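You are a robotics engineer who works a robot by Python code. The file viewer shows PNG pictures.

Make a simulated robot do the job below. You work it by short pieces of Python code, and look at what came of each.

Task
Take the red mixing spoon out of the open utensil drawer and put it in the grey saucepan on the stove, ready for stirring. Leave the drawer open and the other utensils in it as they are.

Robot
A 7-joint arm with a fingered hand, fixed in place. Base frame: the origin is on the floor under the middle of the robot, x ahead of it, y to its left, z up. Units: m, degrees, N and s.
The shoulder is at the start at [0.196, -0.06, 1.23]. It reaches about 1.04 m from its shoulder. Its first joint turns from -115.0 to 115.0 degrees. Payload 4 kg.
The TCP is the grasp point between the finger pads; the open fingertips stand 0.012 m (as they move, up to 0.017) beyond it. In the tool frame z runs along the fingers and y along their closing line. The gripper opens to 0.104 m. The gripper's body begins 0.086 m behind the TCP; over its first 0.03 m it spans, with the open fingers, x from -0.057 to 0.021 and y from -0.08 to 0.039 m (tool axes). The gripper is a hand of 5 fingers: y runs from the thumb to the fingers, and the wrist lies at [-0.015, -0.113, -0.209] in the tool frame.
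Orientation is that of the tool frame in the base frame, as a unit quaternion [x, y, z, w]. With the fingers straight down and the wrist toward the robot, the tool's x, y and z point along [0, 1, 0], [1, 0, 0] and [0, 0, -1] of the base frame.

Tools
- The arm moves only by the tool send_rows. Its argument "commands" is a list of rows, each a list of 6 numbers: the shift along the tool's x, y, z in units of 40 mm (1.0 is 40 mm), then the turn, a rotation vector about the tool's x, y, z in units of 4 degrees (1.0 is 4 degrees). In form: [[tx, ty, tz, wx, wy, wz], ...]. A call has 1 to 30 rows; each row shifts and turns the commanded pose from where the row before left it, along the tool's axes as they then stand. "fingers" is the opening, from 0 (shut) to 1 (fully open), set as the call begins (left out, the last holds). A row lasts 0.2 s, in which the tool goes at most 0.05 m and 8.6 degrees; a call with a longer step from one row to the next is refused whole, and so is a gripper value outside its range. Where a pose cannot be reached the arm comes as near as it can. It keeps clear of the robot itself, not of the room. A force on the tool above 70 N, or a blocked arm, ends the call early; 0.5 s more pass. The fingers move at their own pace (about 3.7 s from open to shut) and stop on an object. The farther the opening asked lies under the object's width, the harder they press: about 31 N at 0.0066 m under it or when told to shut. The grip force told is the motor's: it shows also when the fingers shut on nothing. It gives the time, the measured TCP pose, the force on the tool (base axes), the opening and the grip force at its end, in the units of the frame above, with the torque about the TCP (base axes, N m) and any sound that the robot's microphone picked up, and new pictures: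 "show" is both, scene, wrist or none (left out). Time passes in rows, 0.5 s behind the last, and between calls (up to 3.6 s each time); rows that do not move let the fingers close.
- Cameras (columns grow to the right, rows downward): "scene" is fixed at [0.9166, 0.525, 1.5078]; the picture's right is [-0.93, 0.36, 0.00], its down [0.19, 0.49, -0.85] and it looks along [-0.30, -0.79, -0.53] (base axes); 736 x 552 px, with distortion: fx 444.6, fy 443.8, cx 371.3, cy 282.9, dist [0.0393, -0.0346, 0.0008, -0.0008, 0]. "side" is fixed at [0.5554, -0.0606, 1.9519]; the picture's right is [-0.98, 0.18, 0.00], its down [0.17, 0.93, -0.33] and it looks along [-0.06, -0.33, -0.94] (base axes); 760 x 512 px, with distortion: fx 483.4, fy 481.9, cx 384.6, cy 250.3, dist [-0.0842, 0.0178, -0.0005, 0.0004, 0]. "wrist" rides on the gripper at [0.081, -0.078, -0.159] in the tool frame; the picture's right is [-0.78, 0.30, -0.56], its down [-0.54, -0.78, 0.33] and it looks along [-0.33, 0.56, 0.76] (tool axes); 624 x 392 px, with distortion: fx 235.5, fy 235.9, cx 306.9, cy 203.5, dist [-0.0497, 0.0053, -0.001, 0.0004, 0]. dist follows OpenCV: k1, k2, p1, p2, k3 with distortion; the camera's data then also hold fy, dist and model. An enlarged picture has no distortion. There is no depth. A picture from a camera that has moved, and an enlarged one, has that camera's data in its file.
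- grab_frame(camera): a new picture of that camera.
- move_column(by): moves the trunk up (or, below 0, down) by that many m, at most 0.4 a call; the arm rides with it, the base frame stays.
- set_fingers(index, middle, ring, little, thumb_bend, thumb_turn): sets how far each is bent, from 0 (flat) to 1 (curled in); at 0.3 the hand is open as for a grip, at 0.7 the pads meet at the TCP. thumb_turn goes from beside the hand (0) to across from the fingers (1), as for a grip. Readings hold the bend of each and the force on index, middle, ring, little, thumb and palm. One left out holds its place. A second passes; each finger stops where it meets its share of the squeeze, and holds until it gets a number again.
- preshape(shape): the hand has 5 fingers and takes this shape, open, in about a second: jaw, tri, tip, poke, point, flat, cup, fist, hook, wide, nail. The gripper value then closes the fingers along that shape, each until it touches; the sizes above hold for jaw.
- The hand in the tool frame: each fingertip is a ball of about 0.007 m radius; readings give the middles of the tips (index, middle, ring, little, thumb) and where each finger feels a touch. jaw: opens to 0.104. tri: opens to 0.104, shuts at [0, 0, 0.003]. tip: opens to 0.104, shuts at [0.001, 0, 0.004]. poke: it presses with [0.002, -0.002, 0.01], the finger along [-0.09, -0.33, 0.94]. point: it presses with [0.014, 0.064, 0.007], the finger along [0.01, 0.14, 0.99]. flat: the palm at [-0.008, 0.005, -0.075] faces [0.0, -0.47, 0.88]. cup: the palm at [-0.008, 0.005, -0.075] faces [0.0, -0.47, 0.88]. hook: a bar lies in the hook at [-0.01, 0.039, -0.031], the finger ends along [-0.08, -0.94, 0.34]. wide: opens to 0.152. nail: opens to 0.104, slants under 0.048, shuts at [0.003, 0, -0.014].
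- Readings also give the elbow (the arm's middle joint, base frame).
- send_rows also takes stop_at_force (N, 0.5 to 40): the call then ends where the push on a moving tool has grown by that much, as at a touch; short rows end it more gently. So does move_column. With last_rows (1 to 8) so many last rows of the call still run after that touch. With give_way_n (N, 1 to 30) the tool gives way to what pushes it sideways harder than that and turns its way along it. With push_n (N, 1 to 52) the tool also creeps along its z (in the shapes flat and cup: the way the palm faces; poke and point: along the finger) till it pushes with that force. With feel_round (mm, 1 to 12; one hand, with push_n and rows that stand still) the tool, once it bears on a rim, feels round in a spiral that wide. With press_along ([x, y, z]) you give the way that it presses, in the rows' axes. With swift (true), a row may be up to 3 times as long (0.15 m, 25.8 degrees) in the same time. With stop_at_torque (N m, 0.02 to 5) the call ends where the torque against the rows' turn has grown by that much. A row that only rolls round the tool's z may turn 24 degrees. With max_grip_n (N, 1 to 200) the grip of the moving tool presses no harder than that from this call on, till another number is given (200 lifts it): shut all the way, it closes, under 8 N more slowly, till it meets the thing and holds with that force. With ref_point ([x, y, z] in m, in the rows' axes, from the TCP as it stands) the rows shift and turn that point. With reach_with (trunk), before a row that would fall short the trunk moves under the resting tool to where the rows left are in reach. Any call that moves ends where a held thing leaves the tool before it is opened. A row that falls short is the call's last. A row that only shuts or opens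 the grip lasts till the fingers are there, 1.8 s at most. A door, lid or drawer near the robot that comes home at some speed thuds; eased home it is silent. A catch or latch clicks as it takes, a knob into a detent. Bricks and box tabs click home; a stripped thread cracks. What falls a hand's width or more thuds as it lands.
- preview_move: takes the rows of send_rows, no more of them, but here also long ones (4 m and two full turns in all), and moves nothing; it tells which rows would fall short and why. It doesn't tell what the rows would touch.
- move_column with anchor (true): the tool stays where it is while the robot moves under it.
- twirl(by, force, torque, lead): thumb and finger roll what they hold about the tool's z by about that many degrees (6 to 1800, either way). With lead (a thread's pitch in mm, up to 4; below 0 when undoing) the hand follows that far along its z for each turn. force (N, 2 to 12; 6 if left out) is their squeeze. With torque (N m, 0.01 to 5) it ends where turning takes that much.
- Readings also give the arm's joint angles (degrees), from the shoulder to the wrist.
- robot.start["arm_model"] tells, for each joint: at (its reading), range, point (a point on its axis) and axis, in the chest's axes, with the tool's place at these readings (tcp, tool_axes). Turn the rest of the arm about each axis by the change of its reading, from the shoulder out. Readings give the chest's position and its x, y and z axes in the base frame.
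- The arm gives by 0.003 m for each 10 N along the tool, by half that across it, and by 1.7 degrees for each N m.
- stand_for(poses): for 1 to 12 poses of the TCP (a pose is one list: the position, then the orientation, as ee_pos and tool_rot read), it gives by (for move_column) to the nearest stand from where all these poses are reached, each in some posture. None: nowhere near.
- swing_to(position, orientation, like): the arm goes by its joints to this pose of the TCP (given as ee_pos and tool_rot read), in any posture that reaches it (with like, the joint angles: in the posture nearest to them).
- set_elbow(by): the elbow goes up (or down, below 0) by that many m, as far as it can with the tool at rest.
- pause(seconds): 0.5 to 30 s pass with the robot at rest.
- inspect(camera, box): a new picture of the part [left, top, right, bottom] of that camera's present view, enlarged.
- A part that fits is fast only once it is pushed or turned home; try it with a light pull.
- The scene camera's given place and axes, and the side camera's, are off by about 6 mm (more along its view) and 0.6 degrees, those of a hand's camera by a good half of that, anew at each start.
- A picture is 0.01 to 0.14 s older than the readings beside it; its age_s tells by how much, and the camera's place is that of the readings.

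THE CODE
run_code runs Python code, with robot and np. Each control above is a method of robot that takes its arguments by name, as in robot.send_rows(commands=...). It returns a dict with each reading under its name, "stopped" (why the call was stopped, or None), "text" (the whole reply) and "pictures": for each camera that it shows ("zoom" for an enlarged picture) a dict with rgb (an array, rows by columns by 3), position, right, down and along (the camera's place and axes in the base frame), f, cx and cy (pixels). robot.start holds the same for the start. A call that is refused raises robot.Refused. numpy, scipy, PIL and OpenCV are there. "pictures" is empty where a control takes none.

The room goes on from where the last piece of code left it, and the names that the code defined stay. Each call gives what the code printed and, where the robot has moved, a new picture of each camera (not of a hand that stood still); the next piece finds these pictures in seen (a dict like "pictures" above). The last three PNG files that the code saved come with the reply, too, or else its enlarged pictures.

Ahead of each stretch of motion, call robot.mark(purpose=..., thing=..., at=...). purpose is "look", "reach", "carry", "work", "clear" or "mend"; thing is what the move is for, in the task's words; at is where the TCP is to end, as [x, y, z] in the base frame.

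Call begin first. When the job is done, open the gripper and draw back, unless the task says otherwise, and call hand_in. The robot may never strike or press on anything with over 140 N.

Request:
begin()

```text
The code runs in /workdir/runs/start0.
t: 0.0
ee_pos: [0.2029, -0.4942, 1.3158]
tool_rot: [0.708, 0.706, 0.0, 0.0]
contact_force: [0.5, -0.8, -0.3]
wrist_torque: [0.05, -0.02, 0.0]
finger_gap: 0.1038
grasp_force: 0.0
shape: jaw
bend: [0.3, 0.3, 0.3, 0.3, 0.3, 0.97]
finger forces: [0.0, 0.1, 0.1, 0.0, 0.0, 0.0]
fingertips: [[0.0061, 0.0577, 0.0028], [-0.0107, 0.0595, 0.004], [-0.0288, 0.0586, -0.0012], [-0.0425, 0.0573, -0.0191], [0.0001, -0.0586, 0.0024]]
joint angles: [86.3, 8.7, -19.2, 106.1, 38.9, 80.1, -117.5]
elbow: [0.1907, -0.1656, 1.6446]
trunk travel left (down, up): [-0.765, 0.145]
chest position: [0.1959, -0.0015, 1.2292]
chest axes: [[1.0, -0.0004, -0.0004], [0.0004, 1.0, 0.0008], [0.0004, -0.0008, 1.0]]
at 0 s; pictures: scene, wrist, side
```

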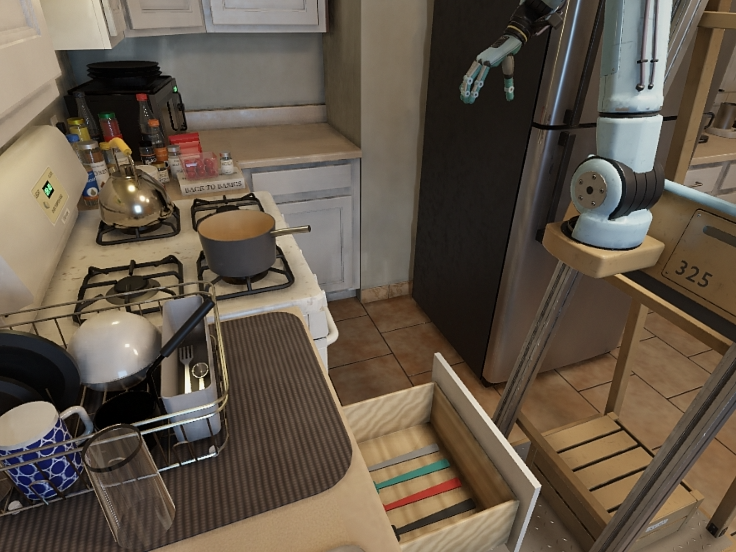

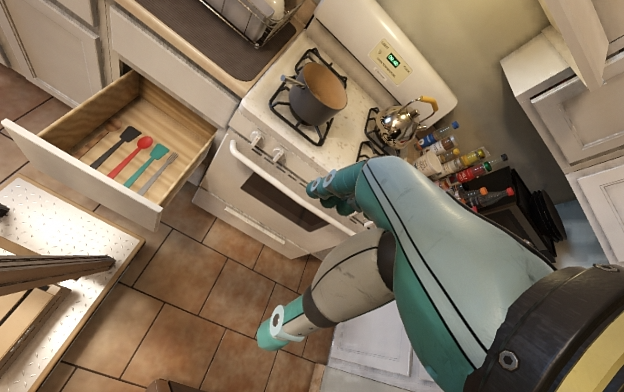

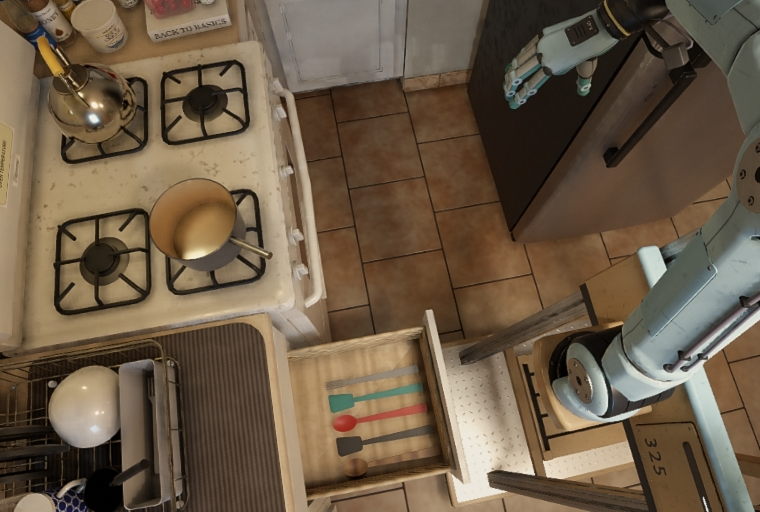

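```python
import json
s=robot.start
print(s.keys())
print(s['arm_model'])
for k,p in s['pictures'].items():
    print(k,{a:(b if a!='rgb' else b.shape) for a,b in p.items()})
z1=robot.inspect(camera='side',box=[300,340,460,500])
z2=robot.inspect(camera='scene',box=[350,410,530,550])
z3=robot.inspect(camera='wrist',box=[70,100,200,210])
for z in (z1,z2,z3):
    p=z['pictures']['zoom'];print({a:(b if a!='rgb' else b.shape) for a,b in p.items()})
```

```text
dict_keys(['stopped', 'text', 't', 'ee_pos', 'tool_rot', 'contact_force', 'wrist_torque', 'finger_gap', 'grasp_force', 'shape', 'bend', 'finger forces', 'fingertips', 'joint angles', 'elbow', 'trunk travel left (down, up)', 'chest position', 'chest axes', 'pictures', 'arm_model'])
{'at': [86.28, 8.68, -19.24, 106.06, 38.94, 80.12, -117.5], 'range': [[-112.0, 112.0], [-18.0, 155.0], [-147.0, 147.0], [2.0, 147.0], [-164.0, 164.0], [-115.0, 115.0], [-172.0, 172.0]], 'point': [[-0.0004, -0.0591, -0.0995], [-0.0004, -0.059, 0.0005], [0.0008, -0.078, 0.1262], [-0.0072, -0.1606, 0.414], [-0.0412, -0.2821, 0.4012], [-0.1078, -0.5057, 0.2964], [-0.0656, -0.5057, 0.2405]], 'axis': [[0.0004, -0.0008, -1.0], [0.9979, 0.0648, 0.0003], [0.0094, -0.1497, 0.9887], [0.9633, -0.264, -0.0492], [-0.2605, -0.8742, -0.4098], [0.7082, -0.4615, 0.5343], [0.6017, -0.0013, -0.7987]], 'slides': [False, False, False, False, False, False, False], 'tcp': [0.0057, -0.491, 0.0872], 'tool_axes': [[0.0006, 1.0, -0.0012], [1.0, -0.0006, -0.0001], [-0.0001, -0.0012, -1.0]]}
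scene {'position': array([0.9166, 0.525 , 1.5078]), 'right': array([-0.9336,  0.3584,  0.    ]), 'down': array([ 0.1888,  0.4918, -0.85  ]), 'along': array([-0.3046, -0.7936, -0.5267]), 'f': 444.6, 'cx': 371.3, 'cy': 282.9, 'fy': 443.8, 'dist': array([ 0.0393, -0.0346,  0.0008, -0.0008,  0.    ]), 'model': 'radial', 'age_s': 0.11, 'rgb': (552, 736, 3)}
wrist {'position': array([ 0.1256, -0.4132,  1.4753]), 'right': array([ 0.2965, -0.7766,  0.5558]), 'down': array([-0.7779, -0.5339, -0.3312]), 'along': array([ 0.554 , -0.3341, -0.7626]), 'f': 235.5, 'cx': 306.9, 'cy': 203.5, 'fy': 235.9, 'dist': array([-0.0497,  0.0053, -0.001 ,  0.0004,  0.    ]), 'model': 'radial', 'age_s': 0.038, 'rgb': (392, 624, 3)}
side {'position': array([ 0.5554, -0.0606,  1.9519]), 'right': array([-0.9828,  0.1846,  0.    ]), 'down': array([ 0.174 ,  0.9263, -0.3341]), 'along': array([-0.0617, -0.3284, -0.9425]), 'f': 483.4, 'cx': 384.6, 'cy': 250.3, 'fy': 481.9, 'dist': array([-0.0842,  0.0178, -0.0005,  0.0004,  0.    ]), 'model': 'radial', 'age_s': 0.056, 'rgb': (512, 760, 3)}
{'position': array([ 0.5554, -0.0606,  1.9519]), 'right': array([-0.9828,  0.1846,  0.    ]), 'down': array([ 0.174 ,  0.9263, -0.3341]), 'along': array([-0.0617, -0.3284, -0.9425]), 'f': 1480.7, 'cx': 394.7, 'cy': -276.6, 'age_s': 0.056, 'rgb': (511, 760, 3)}
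{'position': array([0.9166, 0.525 , 1.5078]), 'right': array([-0.9336,  0.3584,  0.    ]), 'down': array([ 0.1888,  0.4918, -0.85  ]), 'along': array([-0.3046, -0.7936, -0.5267]), 'f': 1770.9, 'cx': 96.0, 'cy': -503.8, 'age_s': 0.11, 'rgb': (550, 736, 3)}
{'position': array([ 0.1256, -0.4132,  1.4753]), 'right': array([ 0.2965, -0.7766,  0.5558]), 'down': array([-0.7779, -0.5339, -0.3312]), 'along': array([ 0.554 , -0.3341, -0.7626]), 'f': 785.8, 'cx': 911.8, 'cy': 364.5, 'age_s': 0.038, 'rgb': (388, 624, 3)}
at 0 s; pictures: 002_zoom.png, 003_zoom.png, 004_zoom.png
```

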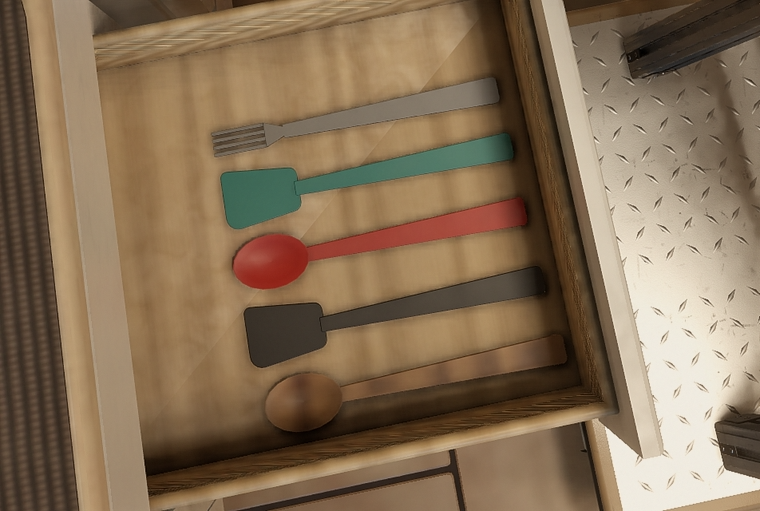

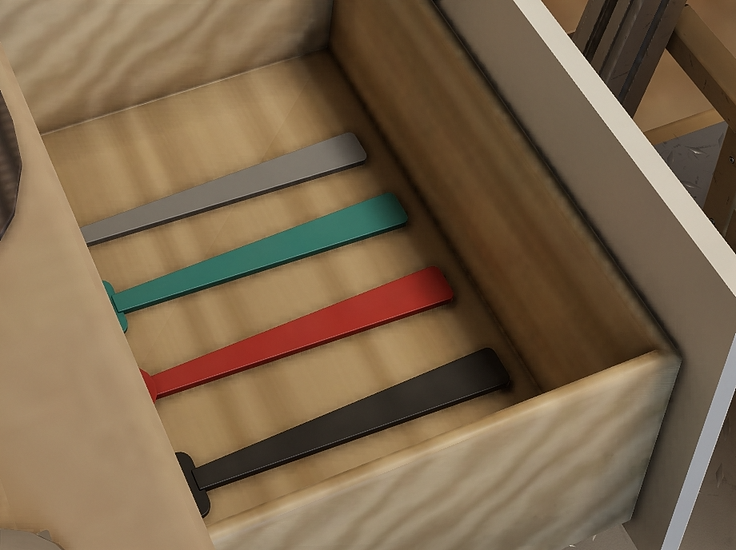

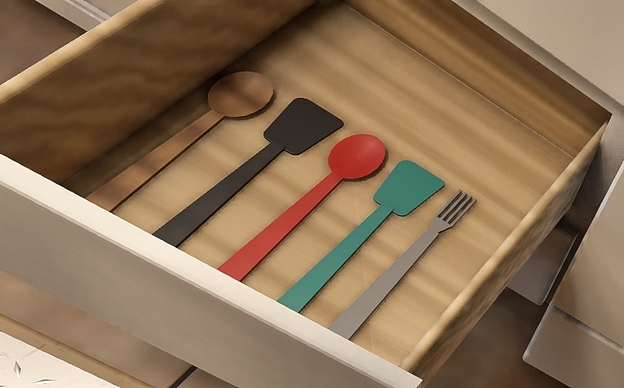

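```python
Z1,Z2,Z3=[z['pictures']['zoom'] for z in (z1,z2,z3)]
z4=robot.inspect(camera='side',box=[130,160,290,300])
z5=robot.inspect(camera='scene',box=[180,190,330,305])
z6=robot.inspect(camera='wrist',box=[260,45,370,145])
Z4,Z5,Z6=[z['pictures']['zoom'] for z in (z4,z5,z6)]
for p in (Z4,Z5,Z6):print({a:(b if a!='rgb' else b.shape) for a,b in p.items()})
```

```text
{'position': array([ 0.5554, -0.0606,  1.9519]), 'right': array([-0.9828,  0.1846,  0.    ]), 'down': array([ 0.174 ,  0.9263, -0.3341]), 'along': array([-0.0617, -0.3284, -0.9425]), 'f': 1713.4, 'cx': 1011.4, 'cy': 329.4, 'age_s': 0.056, 'rgb': (511, 760, 3)}
{'position': array([0.9166, 0.525 , 1.5078]), 'right': array([-0.9336,  0.3584,  0.    ]), 'down': array([ 0.1888,  0.4918, -0.85  ]), 'along': array([-0.3046, -0.7936, -0.5267]), 'f': 2126.6, 'cx': 920.7, 'cy': 444.5, 'age_s': 0.11, 'rgb': (550, 736, 3)}
{'position': array([ 0.1256, -0.4132,  1.4753]), 'right': array([ 0.2965, -0.7766,  0.5558]), 'down': array([-0.7779, -0.5339, -0.3312]), 'along': array([ 0.554 , -0.3341, -0.7626]), 'f': 884.2, 'cx': 280.8, 'cy': 608.2, 'age_s': 0.038, 'rgb': (388, 624, 3)}
at 0 s; pictures: 005_zoom.png, 006_zoom.png, 007_zoom.png
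```

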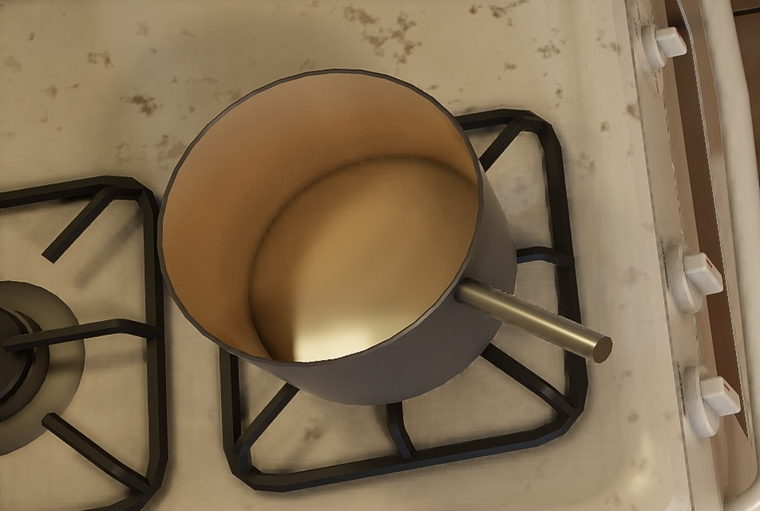

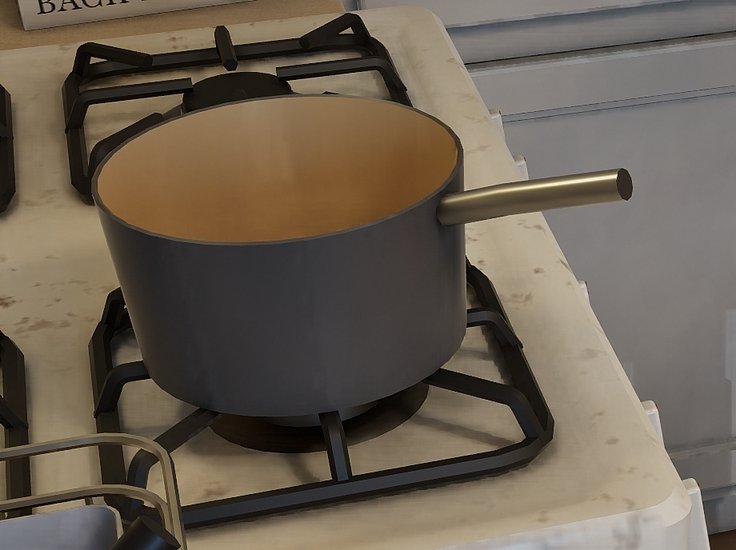

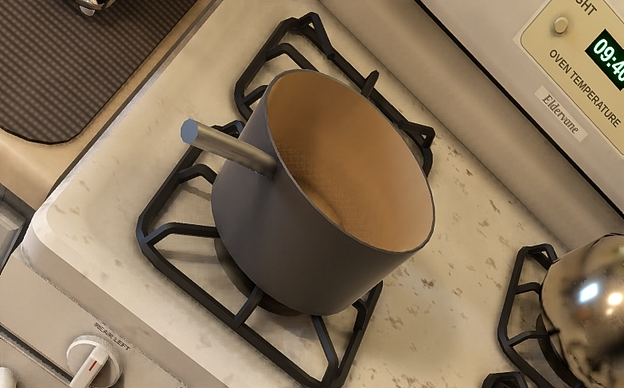

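```python
import cv2
from scipy.spatial.transform import Rotation as Rot
from scipy.optimize import least_squares
from PIL import Image
np.set_printoptions(precision=4,suppress=True,linewidth=150)
def ray(p,u,v):
    if 'dist' in p and p['dist'] is not None:
        K=np.array([[p['f'],0,p['cx']],[0,p.get('fy',p['f']),p['cy']],[0,0,1.]])
        x,y=cv2.undistortPoints(np.array([[[u,v]]],float),K,np.array(p['dist'],float))[0,0]
    else:
        x,y=(u-p['cx'])/p['f'],(v-p['cy'])/p['f']
    d=p['along']+x*p['right']+y*p['down']
    return np.array(p['position']),d/np.linalg.norm(d)
def proj(p,X):
    X=np.atleast_2d(X)-p['position']
    c=np.stack([X@p['right'],X@p['down'],X@p['along']],1)
    if 'dist' in p and p['dist'] is not None:
        K=np.array([[p['f'],0,p['cx']],[0,p.get('fy',p['f']),p['cy']],[0,0,1.]])
        return cv2.projectPoints(c,np.zeros(3),np.zeros(3),K,np.array(p['dist'],float))[0][:,0]
    return np.stack([p['cx']+p['f']*c[:,0]/c[:,2],p['cy']+p['f']*c[:,1]/c[:,2]],1)
def tri(*obs):
    A=np.zeros((3,3));b=np.zeros(3);R=[ray(*o) for o in obs]
    for o,d in R:
        M=np.eye(3)-np.outer(d,d);A+=M;b+=M@o
    X=np.linalg.solve(A,b)
    return X,[round(float(np.linalg.norm(np.cross(X-o,d))),4) for o,d in R]
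def onz(p,u,v,z):
    o,d=ray(p,u,v);return o+d*(z-o[2])/d[2]
print('red neck',tri((Z1,308,254),(Z2,155,385),(Z3,337,175)))
print('red end',tri((Z1,526,210),(Z2,446,278)))
print('red bowl c',tri((Z1,270,261),(Z3,357,157)))
print('green neck',tri((Z1,296,187),(Z2,115,299),(Z3,388,206)))
print('green end',tri((Z1,513,145),(Z2,400,202)))
print('black neck',tri((Z1,321,323),(Z2,195,478),(Z3,278,144)))
print('black end',tri((Z1,544,279),(Z2,501,362)))
print('fork end',tri((Z1,498,89),(Z2,360,142)))
print('green corners',tri((Z1,222,174),(Z3,444,183)),tri((Z1,230,227),(Z3,405,161)))
print('pan handle tip',tri((Z4,603,349),(Z5,625,184),(Z6,189,131)))
print('pan handle root',tri((Z4,462,291),(Z5,442,208),(Z6,272,166)))
rim4=[(335,70),(160,225),(482,190),(300,366),(200,135),(440,103),(190,320),(430,316),(260,88),(380,350)]
rim5=[(93,190),(463,152),(300,95),(250,244),(160,118),(400,103),(150,233),(400,215)]
rim6=[(300,70),(266,100),(434,215),(400,252),(300,190),(380,110),(350,236),(420,165)]
def f(x):
    r=[]
    for p,pts in((Z4,rim4),(Z5,rim5),(Z6,rim6)):
        for u,v in pts:
            q=onz(p,u,v,x[2]);r.append(np.hypot(*(q[:2]-x[:2]))-x[3])
    return r
sol=least_squares(f,[.8,-.4,1.05,.09]);print(sol.x,np.array(f(sol.x)))
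```

```text
red neck (array([ 0.6377, -0.0713,  0.4314]), [0.001, 0.01, 0.0106])
red end (array([ 0.4279, -0.0748,  0.4327]), [0.0058, 0.0058])
red bowl c (array([ 0.673 , -0.0669,  0.4205]), [0.006, 0.006])
green neck (array([ 0.6387, -0.1346,  0.4318]), [0.0013, 0.0115, 0.0122])
green end (array([ 0.428 , -0.1369,  0.4342]), [0.0061, 0.0061])
black neck (array([ 0.6355, -0.0073,  0.4298]), [0.0014, 0.0122, 0.0135])
black end (array([ 0.4246, -0.0103,  0.431 ]), [0.0062, 0.0062])
fork end (array([ 0.4307, -0.192 ,  0.434 ]), [0.0054, 0.0054])
green corners (array([ 0.7077, -0.1561,  0.4189]), [0.0053, 0.0053]) (array([ 0.7074, -0.1052,  0.4147]), [0.0058, 0.0058])
pan handle tip (array([ 0.7153, -0.3935,  1.0769]), [0.0021, 0.0012, 0.003])
pan handle root (array([ 0.7948, -0.4555,  1.0493]), [0.0016, 0.0022, 0.0024])
[ 0.8634 -0.5122  1.0618  0.0913] [-0.002   0.0027 -0.0047  0.0014  0.0014 -0.0038  0.003  -0.0006  0.0006  0.001  -0.0001 -0.002   0.0018 -0.0022  0.0096 -0.0001 -0.0028 -0.
 -0.0019  0.0023 -0.0037 -0.0001  0.0051 -0.0035  0.0039 -0.0052]
at 0 s; pictures: none, as the robot has not moved
```

```python
z7=robot.inspect(camera='side',box=[240,290,540,512])
z8=robot.inspect(camera='scene',box=[280,320,580,552])
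z9=robot.inspect(camera='wrist',box=[0,20,300,250])
Z7,Z8,Z9=[z['pictures']['zoom'] for z in (z7,z8,z9)]
for p in (Z7,Z8,Z9):print({a:(b if a!='rgb' else b.shape) for a,b in p.items()})
```

```text
{'position': array([ 0.5554, -0.0606,  1.9519]), 'right': array([-0.9828,  0.1846,  0.    ]), 'down': array([ 0.174 ,  0.9263, -0.3341]), 'along': array([-0.0617, -0.3284, -0.9425]), 'f': 1066.2, 'cx': 367.7, 'cy': -88.1, 'age_s': 0.056, 'rgb': (511, 760, 3)}
{'position': array([0.9166, 0.525 , 1.5078]), 'right': array([-0.9336,  0.3584,  0.    ]), 'down': array([ 0.1888,  0.4918, -0.85  ]), 'along': array([-0.3046, -0.7936, -0.5267]), 'f': 1064.8, 'cx': 228.5, 'cy': -88.3, 'age_s': 0.11, 'rgb': (550, 736, 3)}
{'position': array([ 0.1256, -0.4132,  1.4753]), 'right': array([ 0.2965, -0.7766,  0.5558]), 'down': array([-0.7779, -0.5339, -0.3312]), 'along': array([ 0.554 , -0.3341, -0.7626]), 'f': 361.0, 'cx': 556.0, 'cy': 310.0, 'age_s': 0.038, 'rgb': (388, 624, 3)}
at 0 s; pictures: 008_zoom.png, 009_zoom.png, 010_zoom.png
```

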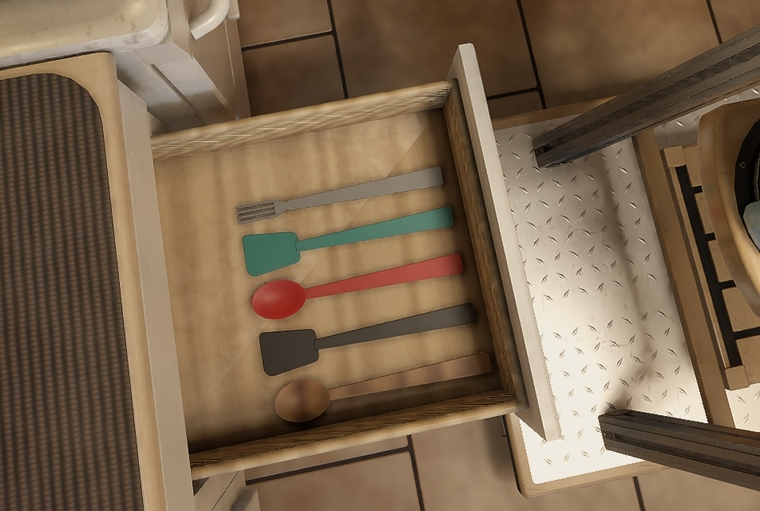

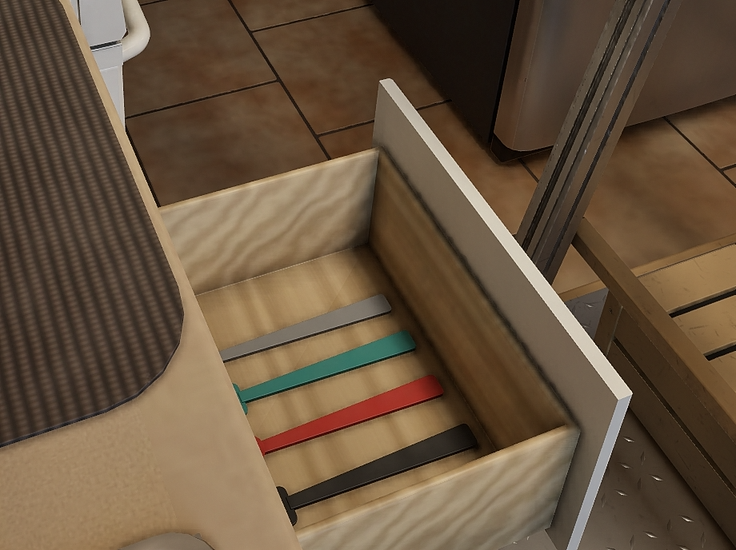

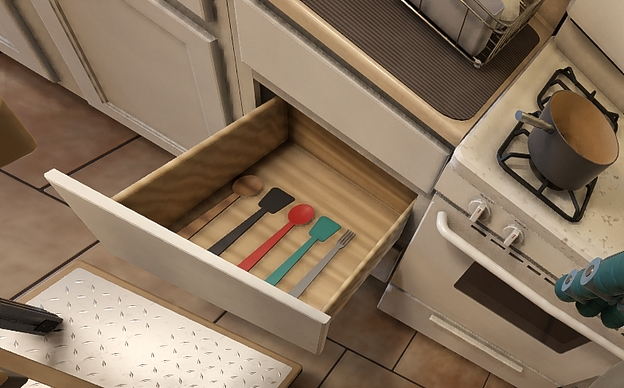

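```python
print('front top -y outer',tri((Z7,473,44),(Z8,391,79),(Z9,325,324)))
print('front top -y inner',tri((Z7,459,45),(Z8,379,81),(Z9,331,317)))
print('front top +y outer',tri((Z7,561,438),(Z8,632,394),(Z9,44,174)))
print('front top +y inner',tri((Z7,546,440),(Z8,618,400),(Z9,54,169)))
print('wall top -y front',tri((Z7,455,80),(Z8,378,149)))
print('wall top +y front',tri((Z7,518,412),(Z8,579,432)))
print('floor corner -y front',tri((Z7,443,108),(Z8,369,243)))
print('counter corner',tri((Z7,113,53),(Z9,455,146)))
z10=robot.inspect(camera='side',box=[490,10,640,120])
z11=robot.inspect(camera='scene',box=[440,0,580,110])
z12=robot.inspect(camera='wrist',box=[220,140,460,370])
Z10,Z11,Z12=[z['pictures']['zoom'] for z in (z10,z11,z12)]
R0=Rot.from_quat(s['tool_rot']).as_matrix();P0=np.array(s['ee_pos'])
tips=P0+np.array(s['fingertips'])@R0.T
for p in (Z10,Z11,Z12):print(proj(p,tips))
```

```text
front top -y outer (array([ 0.3746, -0.3169,  0.6601]), [0.0007, 0.0094, 0.0101])
front top -y inner (array([ 0.3917, -0.3176,  0.6621]), [0.0015, 0.0084, 0.0099])
front top +y outer (array([0.3763, 0.1284, 0.6645]), [0.0005, 0.0115, 0.0118])
front top +y inner (array([0.3916, 0.1282, 0.6637]), [0.0017, 0.0109, 0.0126])
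wall top -y front (array([ 0.4017, -0.294 ,  0.5792]), [0.0053, 0.0053])
wall top +y front (array([0.4097, 0.1021, 0.591 ]), [0.0014, 0.0014])
floor corner -y front (array([ 0.4087, -0.2831,  0.4271]), [0.0045, 0.0045])
counter corner (array([ 0.7635, -0.3231,  0.8867]), [0.0078, 0.0078])
[[155.4779 439.2244]
 [137.5924 404.5982]
 [130.3228 355.3267]
 [135.9092 291.9382]
 [453.4365 377.5152]]
[[178.8496 491.8162]
 [157.4552 489.0726]
 [141.2734 472.0952]
 [133.2739 429.7204]
 [369.8074 474.7967]]
[[268.6844  85.8504]
 [289.5806  99.7171]
 [316.7299 114.0161]
 [354.0941 118.5743]
 [203.0967 300.4307]]
at 0 s; pictures: 011_zoom.png, 012_zoom.png, 013_zoom.png
```

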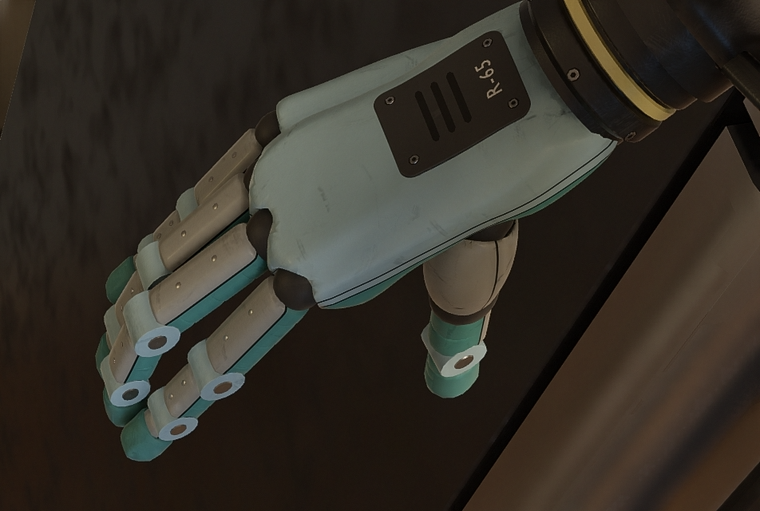

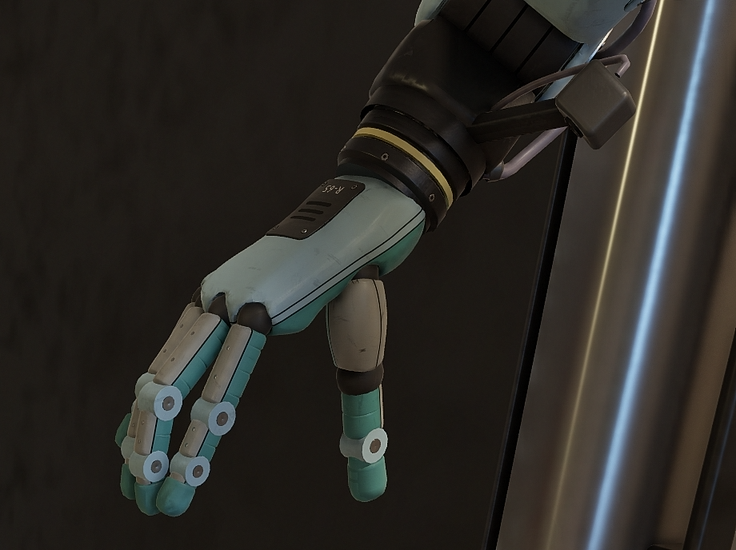

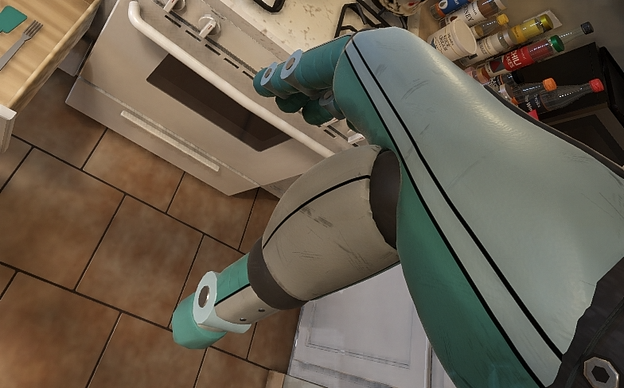

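```python
z13=robot.inspect(camera='scene',box=[375,450,485,535])
z14=robot.inspect(camera='side',box=[320,378,445,460])
z15=robot.inspect(camera='wrist',box=[90,120,185,190])
Z13,Z14,Z15=[z['pictures']['zoom'] for z in (z13,z14,z15)]
for p in (Z13,Z14,Z15):print({a:(b if a!='rgb' else b.shape) for a,b in p.items()})
```

```text
{'position': array([0.9166, 0.525 , 1.5078]), 'right': array([-0.9336,  0.3584,  0.    ]), 'down': array([ 0.1888,  0.4918, -0.85  ]), 'along': array([-0.3046, -0.7936, -0.5267]), 'f': 2920.6, 'cx': -15.5, 'cy': -1091.7, 'age_s': 0.11, 'rgb': (550, 736, 3)}
{'position': array([ 0.5554, -0.0606,  1.9519]), 'right': array([-0.9828,  0.1846,  0.    ]), 'down': array([ 0.174 ,  0.9263, -0.3341]), 'along': array([-0.0617, -0.3284, -0.9425]), 'f': 2886.3, 'cx': 392.9, 'cy': -768.8, 'age_s': 0.056, 'rgb': (511, 760, 3)}
{'position': array([ 0.1256, -0.4132,  1.4753]), 'right': array([ 0.2965, -0.7766,  0.5558]), 'down': array([-0.7779, -0.5339, -0.3312]), 'along': array([ 0.554 , -0.3341, -0.7626]), 'f': 1241.9, 'cx': 1238.3, 'cy': 460.0, 'age_s': 0.038, 'rgb': (388, 624, 3)}
at 0 s; pictures: 014_zoom.png, 015_zoom.png, 016_zoom.png
```

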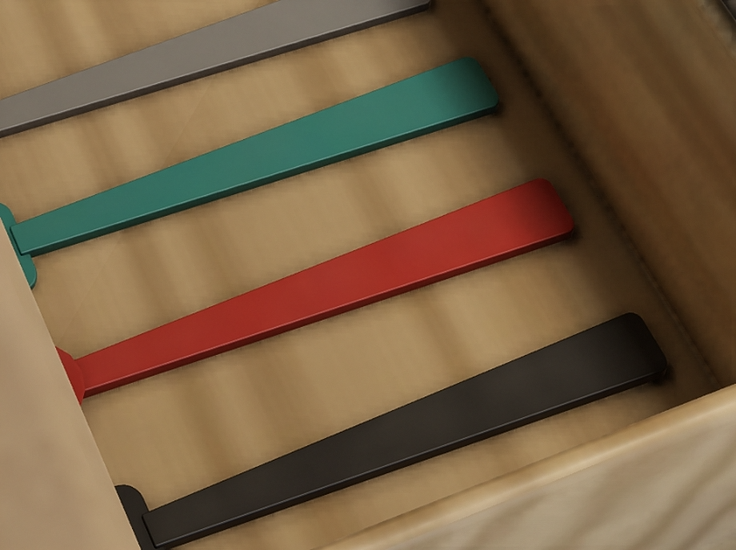

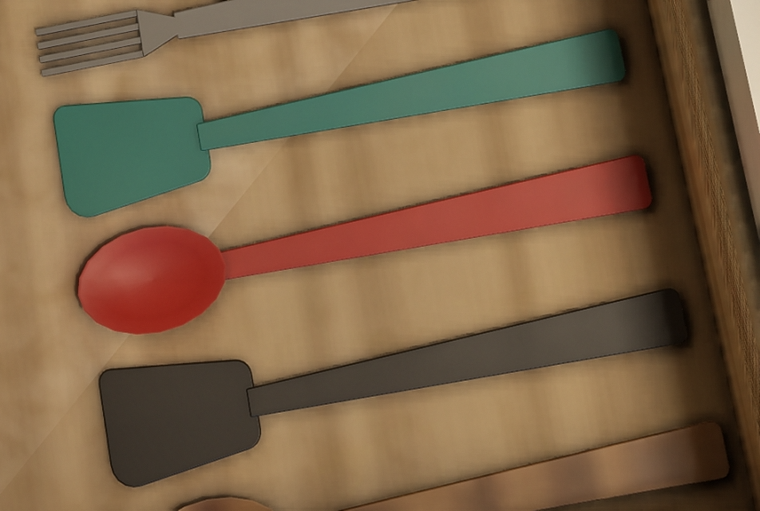

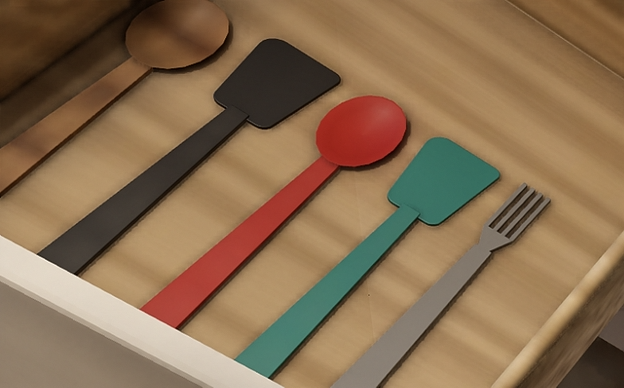

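```python
def camid(p):
    for k,q in s['pictures'].items():
        if k!='wrist' and np.allclose(p['position'],q['position'],atol=1e-3): return k
    return 'wrist'
CI={'scene':0,'side':1,'wrist':2}
def corr(p,c):
    c=c[6*CI[camid(p)]:][:6]
    B=np.stack([p['right'],p['down'],p['along']],1)
    B2=B@Rot.from_rotvec(c[3:]).as_matrix()
    q=dict(p);q['position']=p['position']+B@c[:3];q['right'],q['down'],q['along']=B2.T
    return q
pts={
'red neck':[(Z14,226,265),(Z13,80,374),(Z15,329,160)],
'red end':[(Z14,649,181),(Z13,563,200)],
'green neck a':[(Z14,197,124),(Z13,11,225),(Z15,419,210)],
'green neck b':[(Z14,201,150),(Z13,22,251),(Z15,403,203)],
'green end':[(Z14,623,54),(Z13,489,78)],
'black neck a':[(Z14,247,389),(Z13,142,513),(Z15,248,115)],
'black end':[(Z14,686,314),(Z13,655,338)],
'red bowl':[(Z14,152,280),(Z15,361,131)],
'fork tip a':[(Z14,36,29),(Z15,551,200)],
'fork tip b':[(Z14,41,76),(Z15,522,183)],
'f1':[(Z7,473,44),(Z8,391,79),(Z9,325,324)],
'f2':[(Z7,459,45),(Z8,379,81),(Z9,331,317)],
'f3':[(Z7,561,438),(Z8,632,394),(Z9,44,174)],
'f4':[(Z7,546,440),(Z8,618,400),(Z9,54,169)],
'ph tip':[(Z4,603,349),(Z5,625,184),(Z6,189,131)],
}
known=[(tips[0],Z10,144,440),(tips[4],Z10,450,378),(tips[0],Z11,175,498),(tips[1],Z11,153,497),(tips[4],Z11,367,482)]
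def BA(pts,known,verbose=True):
    names=list(pts)
    X0=np.concatenate([tri(*pts[n])[0] for n in names])
    def res(x):
        c=x[:18];X=x[18:].reshape(-1,3);r=[]
        for n,Xn in zip(names,X):
            for p,u,v in pts[n]:
                r+=list((proj(corr(p,c),Xn)[0]-[u,v])/max(1.2,p['f']*0.0008))
        for Xn,p,u,v in known:
            r+=list((proj(corr(p,c),Xn)[0]-[u,v])/6.)
        for i,k in enumerate([1,1,.55]):
            r+=list(c[6*i:6*i+3]/(k*np.array([.004,.004,.007])))+list(c[6*i+3:6*i+6]/(k*np.radians(.4)))
        return np.array(r)
    so=least_squares(res,np.concatenate([np.zeros(18),X0]))
    cov=np.linalg.inv(so.jac.T@so.jac);sd=np.sqrt(np.diag(cov))
    X=dict(zip(names,so.x[18:].reshape(-1,3)))
    if verbose:
        print('cost',so.cost,len(so.fun));c=so.x[:18].reshape(3,6);print(c[:,:3],np.degrees(c[:,3:]))
        for i,n in enumerate(names):print(n,X[n],sd[18+3*i:21+3*i])
    return so.x[:18],X
C,X=BA(pts,known)
zt=X['red neck'][2]
for n,uv in dict(tip=(78,292),ea=(644,155),eb=(652,207),na=(224,251),nb=(228,279),ba=(150,226),bb=(154,333)).items():print(n,onz(corr(Z14,C),*uv,zt))
print('counter',tri((corr(Z7,C),113,53),(corr(Z9,C),455,146)))
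for zz in (.88,.9,.92):print(zz,onz(corr(Z7,C),117,80,zz),onz(corr(Z7,C),166,500,zz),onz(corr(Z8,C),160,208,zz),onz(corr(Z8,C),300,540,zz))
```

```text
cost 9.957604261237305 106
[[-0.     -0.0016 -0.008 ]
 [ 0.0022 -0.0004  0.0021]
 [ 0.0001  0.      0.0084]] [[-0.1919  0.275  -0.6606]
 [ 0.0302  0.0914  0.0782]
 [-0.0521  0.2501 -0.0813]]
red neck [ 0.6344 -0.0726  0.4237] [0.0036 0.0036 0.0058]
red end [ 0.4185 -0.072   0.424 ] [0.0035 0.0035 0.0062]
green neck a [ 0.637  -0.1407  0.4252] [0.0036 0.0035 0.0058]
green neck b [ 0.6365 -0.1288  0.4235] [0.0036 0.0035 0.0058]
green end [ 0.4181 -0.1345  0.423 ] [0.0034 0.0034 0.0062]
black neck a [ 0.6331 -0.0142  0.4225] [0.0037 0.0037 0.0058]
black end [ 0.414  -0.0075  0.4216] [0.0035 0.0036 0.0062]
red bowl [ 0.6713 -0.0724  0.4222] [0.0039 0.0037 0.0065]
fork tip a [ 0.7111 -0.2034  0.4193] [0.004  0.0036 0.0067]
fork tip b [ 0.7113 -0.179   0.418 ] [0.004  0.0036 0.0066]
f1 [ 0.3715 -0.3183  0.6591] [0.0027 0.0029 0.0046]
f2 [ 0.3884 -0.3193  0.6606] [0.0027 0.0029 0.0046]
f3 [0.3728 0.1277 0.6602] [0.0031 0.0035 0.0045]
f4 [0.3881 0.1276 0.6594] [0.0031 0.0035 0.0045]
ph tip [ 0.7128 -0.3968  1.0736] [0.0025 0.0023 0.0024]
tip [ 0.7081 -0.0737  0.4237]
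ea [ 0.4181 -0.0846  0.4237]
eb [ 0.4195 -0.0596  0.4237]
na [ 0.6337 -0.0791  0.4237]
nb [ 0.6339 -0.0658  0.4237]
ba [ 0.6681 -0.0976  0.4237]
bb [ 0.6741 -0.0479  0.4237]
counter (array([ 0.7607, -0.3273,  0.886 ]), [0.0044, 0.0044])
0.88 [ 0.7629 -0.3047  0.88  ] [0.7611 0.0781 0.88  ] [ 0.7547 -0.0268  0.88  ] [0.7554 0.24   0.88  ]
0.9 [ 0.759  -0.3002  0.9   ] [0.7572 0.0755 0.9   ] [ 0.7599 -0.0092  0.9   ] [0.7605 0.2492 0.9   ]
0.92 [ 0.7551 -0.2956  0.92  ] [0.7533 0.0729 0.92  ] [0.765  0.0084 0.92  ] [0.7657 0.2584 0.92  ]
at 0 s; pictures: none, as the robot has not moved
```

```python
Z4c,Z5c,Z6c=[corr(p,C) for p in (Z4,Z5,Z6)]
rim4=[(335,71),(160,225),(482,192),(300,366),(206,128),(440,102),(190,320),(430,316),(262,88),(380,348)]
rim5=[(94,190),(461,152),(300,95),(250,243),(160,120),(400,105),(150,233),(400,214)]
rim6=[(300,70),(266,100),(434,215),(400,252),(300,187),(350,236)]
def f(x):
    r=[]
    for p,pp in((Z4c,rim4),(Z5c,rim5),(Z6c,rim6)):
        th=np.linspace(0,2*np.pi,1440)
        uv=proj(p,np.stack([x[0]+x[3]*np.cos(th),x[1]+x[3]*np.sin(th),x[2]+0*th],1))
        for u,v in pp:
            r.append(cv2.pointPolygonTest(uv.astype(np.float32),(u,v),True))
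    return r
sol=least_squares(f,[.86,-.51,1.06,.09],diff_step=1e-4);print(sol.x,np.array(f(sol.x)))
PAN=sol.x
def circ(c,r,z):
    th=np.linspace(0,2*np.pi,90);return np.stack([c[0]+r*np.cos(th),c[1]+r*np.sin(th),z+0*th],1)
for i,p in enumerate((Z4c,Z5c,Z6c)):
    im=p['rgb'].copy()
    for dz,col in((0,(0,255,0)),(.10,(255,0,0)),(.11,(0,255,255)),(.12,(255,255,0))):
        for u,v in proj(p,circ(PAN,PAN[3],PAN[2]-dz)):cv2.circle(im,(int(round(u)),int(round(v))),1,col,-1)
    Image.fromarray(im).save(f'pan{i}.png')
```

```text
[ 0.8638 -0.5143  1.0565  0.0909] [ 0.8071  0.0248  1.2088 -0.73   -0.6543 -1.2486 -0.569  -2.192  -0.6417 -0.9662  1.7411  0.4636  0.708   0.3755 -2.4458  1.578   0.2653 -1.7817
  2.0421  1.9557 -1.4491  0.6125  1.9927 -0.0718]
at 0 s; pictures: pan0.png, pan1.png, pan2.png
```

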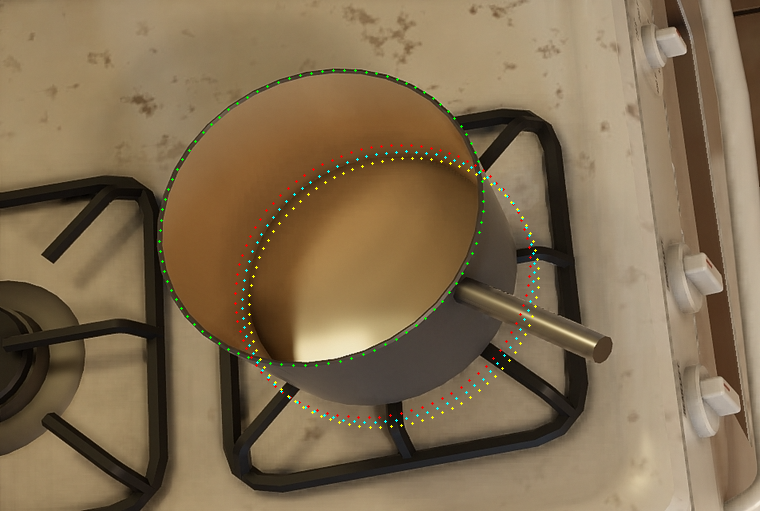

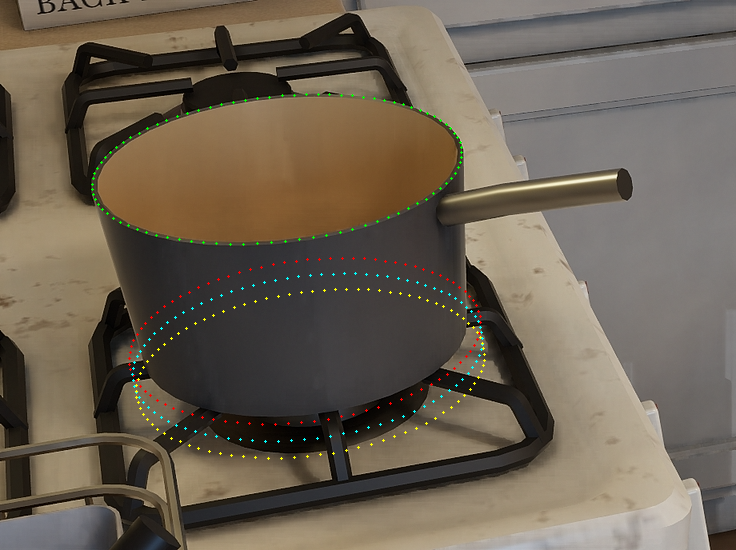

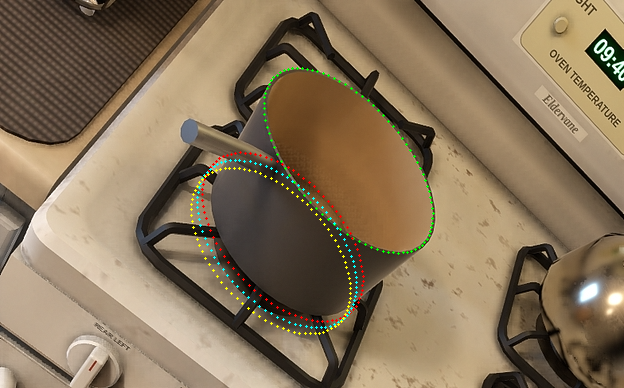

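```python
def fitc(obs,x0):
    def f(x):
        r=[]
        for p,pp in obs:
            th=np.linspace(0,2*np.pi,1440)
            uv=proj(p,np.stack([PAN[0]+x[1]*np.cos(th),PAN[1]+x[1]*np.sin(th),x[0]+0*th],1))
            for u,v in pp:r.append(cv2.pointPolygonTest(uv.astype(np.float32),(u,v),True))
        return r
    so=least_squares(f,x0,diff_step=1e-4);return so.x,so.fun
print('outer bottom',fitc([(Z4c,[(370,405),(517,262),(450,381)]),(Z5c,[(300,417),(152,375),(430,377),(210,408)]),(Z6c,[(212,200),(322,316),(255,284)])],[.955,.083]))
print('inner floor',fitc([(Z4c,[(250,295),(400,156),(300,196),(470,178),(268,352)])],[.96,.08]))
AM=s['arm_model']
def fk(q,chest=None):
    chest=np.array(s['chest position']) if chest is None else chest
    T=np.eye(4);P=[]
    for i in range(7):
        a=np.array(AM['axis'][i]);a=a/np.linalg.norm(a);p=np.array(AM['point'][i])
        P.append(T[:3,:3]@p+T[:3,3]+chest)
        R=Rot.from_rotvec(a*np.radians(q[i]-AM['at'][i])).as_matrix()
        M=np.eye(4);M[:3,:3]=R;M[:3,3]=p-R@p;T=T@M
    return T[:3,:3]@np.array(AM['tcp'])+T[:3,3]+chest,T[:3,:3]@np.array(AM['tool_axes']).T,np.array(P)
rg=np.array(AM['range'])
def ik(P,R,q0,chest=None):
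    def f(q):
        p,r,_=fk(q,chest)
        return np.concatenate([(p-P)*100,Rot.from_matrix(r@R.T).as_rotvec()*20,(q-q0)*0.0005])
    so=least_squares(f,np.clip(q0,rg[:,0]+.1,rg[:,1]-.1),bounds=(rg[:,0],rg[:,1]));return so.x,np.abs(so.fun[:6]).max()
def Rof(az,tilt):
    # az: azimuth of handle->bowl ; tilt: bowl down
    d=np.array([np.cos(np.radians(az)),np.sin(np.radians(az)),0]);t=np.radians(tilt);up=np.array([0,0,1.])
    x=-(d*np.cos(t)-up*np.sin(t));y=np.cross(up,d);return np.stack([x,y,np.cross(x,y)],1)
q=np.array(s['joint angles'])
print(Rof(-90,0),Rof(0,0))
way=[(P0,-90,0),([.45,-.3,1.1],-45,0),([.555,-.072,.8],0,0),([.555,-.072,.42],0,0),([.555,-.072,.75],0,0),([.56,-.2,1.1],-50,15),([.7,-.35,1.23],-90,30),([.87,-.46,1.2],-110,33),([.87,-.46,1.04],-110,33)]
for a,b in zip(way[:-1],way[1:]):
    for t in np.linspace(0,1,7)[1:]:
        P=np.array(a[0])*(1-t)+np.array(b[0])*t;R=Rof(a[1]*(1-t)+b[1]*t,a[2]*(1-t)+b[2]*t)
        q,e=ik(P,R,q)
    print(P,q.round(0),round(e,3),fk(q)[2][3],fk(q)[2][5])
```

```text
outer bottom (array([0.9551, 0.0824]), array([-0.3918, -0.3917, -1.0134, -0.8672,  1.0551, -1.5266,  2.5697,  2.2738, -2.0138,  0.1417]))
inner floor (array([0.9564, 0.0817]), array([-0.0178, -1.7635,  1.2144, -0.933 ,  1.3337]))
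[[-0.  1.  0.]
 [ 1.  0. -0.]
 [-0. -0. -1.]] [[-1.  0.  0.]
 [-0.  1.  0.]
 [-0.  0. -1.]]
[ 0.45 -0.3   1.1 ] [  64.   18.    3.  134.   47.   50. -144.] 0.0 [ 0.2713 -0.2082  1.6219] [ 0.3803 -0.3909  1.3092]
[ 0.555 -0.072  0.8  ] [  39.   66.   21.  123.   54.   16. -172.] 0.0 [ 0.5197 -0.3006  1.3659] [ 0.5699 -0.1855  1.0091]
[ 0.555 -0.072  0.42 ] [  32.  118.   14.   65.   41.   25. -168.] 0.0 [ 0.5044 -0.2396  0.9977] [ 0.5699 -0.1855  0.6291]
[ 0.555 -0.072  0.75 ] [  42.   75.   23.  119.   46.   12. -168.] 0.0 [ 0.5192 -0.3263  1.3065] [ 0.5699 -0.1855  0.9591]
[ 0.56 -0.2   1.1 ] [  50.   23.   12.  128.   50.   48. -114.] 0.0 [ 0.3306 -0.2082  1.6055] [ 0.5172 -0.3255  1.2982]
[ 0.7  -0.35  1.23] [ 49.  28.   4.  97.  54.  59. -66.] 0.0 [ 0.3507 -0.2348  1.5859] [ 0.5866 -0.4676  1.4037]
[ 0.87 -0.46  1.2 ] [ 42.  50.  -2.  63.  55.  52. -40.] 0.0 [ 0.455  -0.2928  1.4747] [ 0.7202 -0.5401  1.3673]
[ 0.87 -0.46  1.04] [ 45.  60.   4.  67.  61.  42. -56.] 0.0 [ 0.4743 -0.3308  1.4043] [ 0.7201 -0.5401  1.2073]
at 0 s; pictures: none, as the robot has not moved
```

```python
from scipy.interpolate import CubicSpline, PchipInterpolator
last=s
def pose(r=None):
    r=last if r is None else r
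    return np.array(r['ee_pos']),Rot.from_quat(r['tool_rot']).as_matrix()
def rows_from(poses,start=None):
    P,R=pose() if start is None else start;out=[]
    for p,r in poses:
        out.append([float(v) for v in np.concatenate([R.T@(np.array(p)-P)/.04,np.degrees(Rot.from_matrix(R.T@r).as_rotvec())/4])]);P,R=np.array(p),r
    return out
def prof(n,a=.25):
    t=(np.arange(n)+.5)/n;v=np.minimum(1,np.minimum(t,1-t)/a);v=np.sin(v*np.pi/2);return np.cumsum(v)/v.sum()
def bez(cp,ss):
    from math import comb
    cp=np.array(cp,float);n=len(cp)-1;t=np.linspace(0,1,600)
    B=sum(comb(n,i)*((1-t)**(n-i)*t**i)[:,None]*cp[i] for i in range(n+1))
    L=np.r_[0,np.cumsum(np.linalg.norm(np.diff(B,axis=0),axis=1))];L/=L[-1]
    return np.stack([np.interp(ss,L,B[:,k]) for k in range(3)],1)
def sm(x,a=0,b=1):
    x=np.clip((x-a)/(b-a),0,1);return x*x*(3-2*x)
def show(r):
    for k in ('stopped','t','ee_pos','tool_rot','contact_force','wrist_torque','finger_gap','grasp_force','bend','finger forces','fingertips','joint angles','elbow','chest position'):print(k,r.get(k))
def stat(rows):
    a=np.array(rows);print(len(a),'max step',np.linalg.norm(a[:,:3],axis=1).max()*.04,'max turn',np.linalg.norm(a[:,3:],axis=1).max()*4)
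ss=prof(30,.2)
PP=bez([P0,[.50,-.42,1.22],[.555,-.072,1.0],[.555,-.072,.56]],ss)
path1=[(p,Rof(-90+90*sm(u,0,.85),0)) for p,u in zip(PP,ss)]
rows1=rows_from(path1);stat(rows1);print(PP[::3])
print(robot.preview_move(commands=rows1)['text'])
print(robot.preview_move(commands=rows_from(path1[1::2]+[([.555,-.072,z],Rof(0,0)) for z in (.5,.45,.41)]))['text'])
print(proj(corr(Z11,C),s['pictures']['wrist']['position']),proj(corr(Z11,C),P0+R0@[-.015,-.113,-.209]),Z11['f'])
sd=corr(s['pictures']['side'],C);sc=corr(s['pictures']['scene'],C)
print('fridge corner',onz(sd,515,243,0.0),'platform',tri((sd,535,338),(sc,546,224)))
```

```text
30 max step 0.039757250807195256 max turn 6.175506966328396
[[ 0.2077 -0.493   1.3142]
 [ 0.2706 -0.471   1.29  ]
 [ 0.3592 -0.4175  1.2386]
 [ 0.4291 -0.3483  1.1715]
 [ 0.4792 -0.2754  1.0918]
 [ 0.5134 -0.207   1.0004]
 [ 0.5352 -0.1489  0.8987]
 [ 0.5477 -0.1056  0.7883]
 [ 0.5536 -0.0799  0.6725]
 [ 0.555  -0.0723  0.5804]]
every row is in reach
fingertips at the last pose, as now bent (base frame): [[0.546, -0.011, 0.558], [0.563, -0.01, 0.557], [0.58, -0.01, 0.561], [0.595, -0.012, 0.58], [0.552, -0.128, 0.559]]
would fall short: row 17, 18 (row 17: the arm would meet the robot's body; short by 0.026 m and 0.0 degrees; the last pose is in reach with the trunk moved by -0.05 m; with reach_with the robot looks for a place from which the rows are in reach)
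fingertips at the last pose, as now bent (base frame): [[0.547, -0.011, 0.408], [0.564, -0.01, 0.407], [0.581, -0.01, 0.411], [0.596, -0.012, 0.43], [0.553, -0.128, 0.409]]
[[570.391  129.4811]] [[519.5777   0.9432]] 2242.4
fridge corner [-0.1392 -0.6692  0.    ] platform (array([ 0.2711, -0.1405,  1.1277]), [0.004, 0.004])
at 0 s; pictures: scene, wrist, side
```

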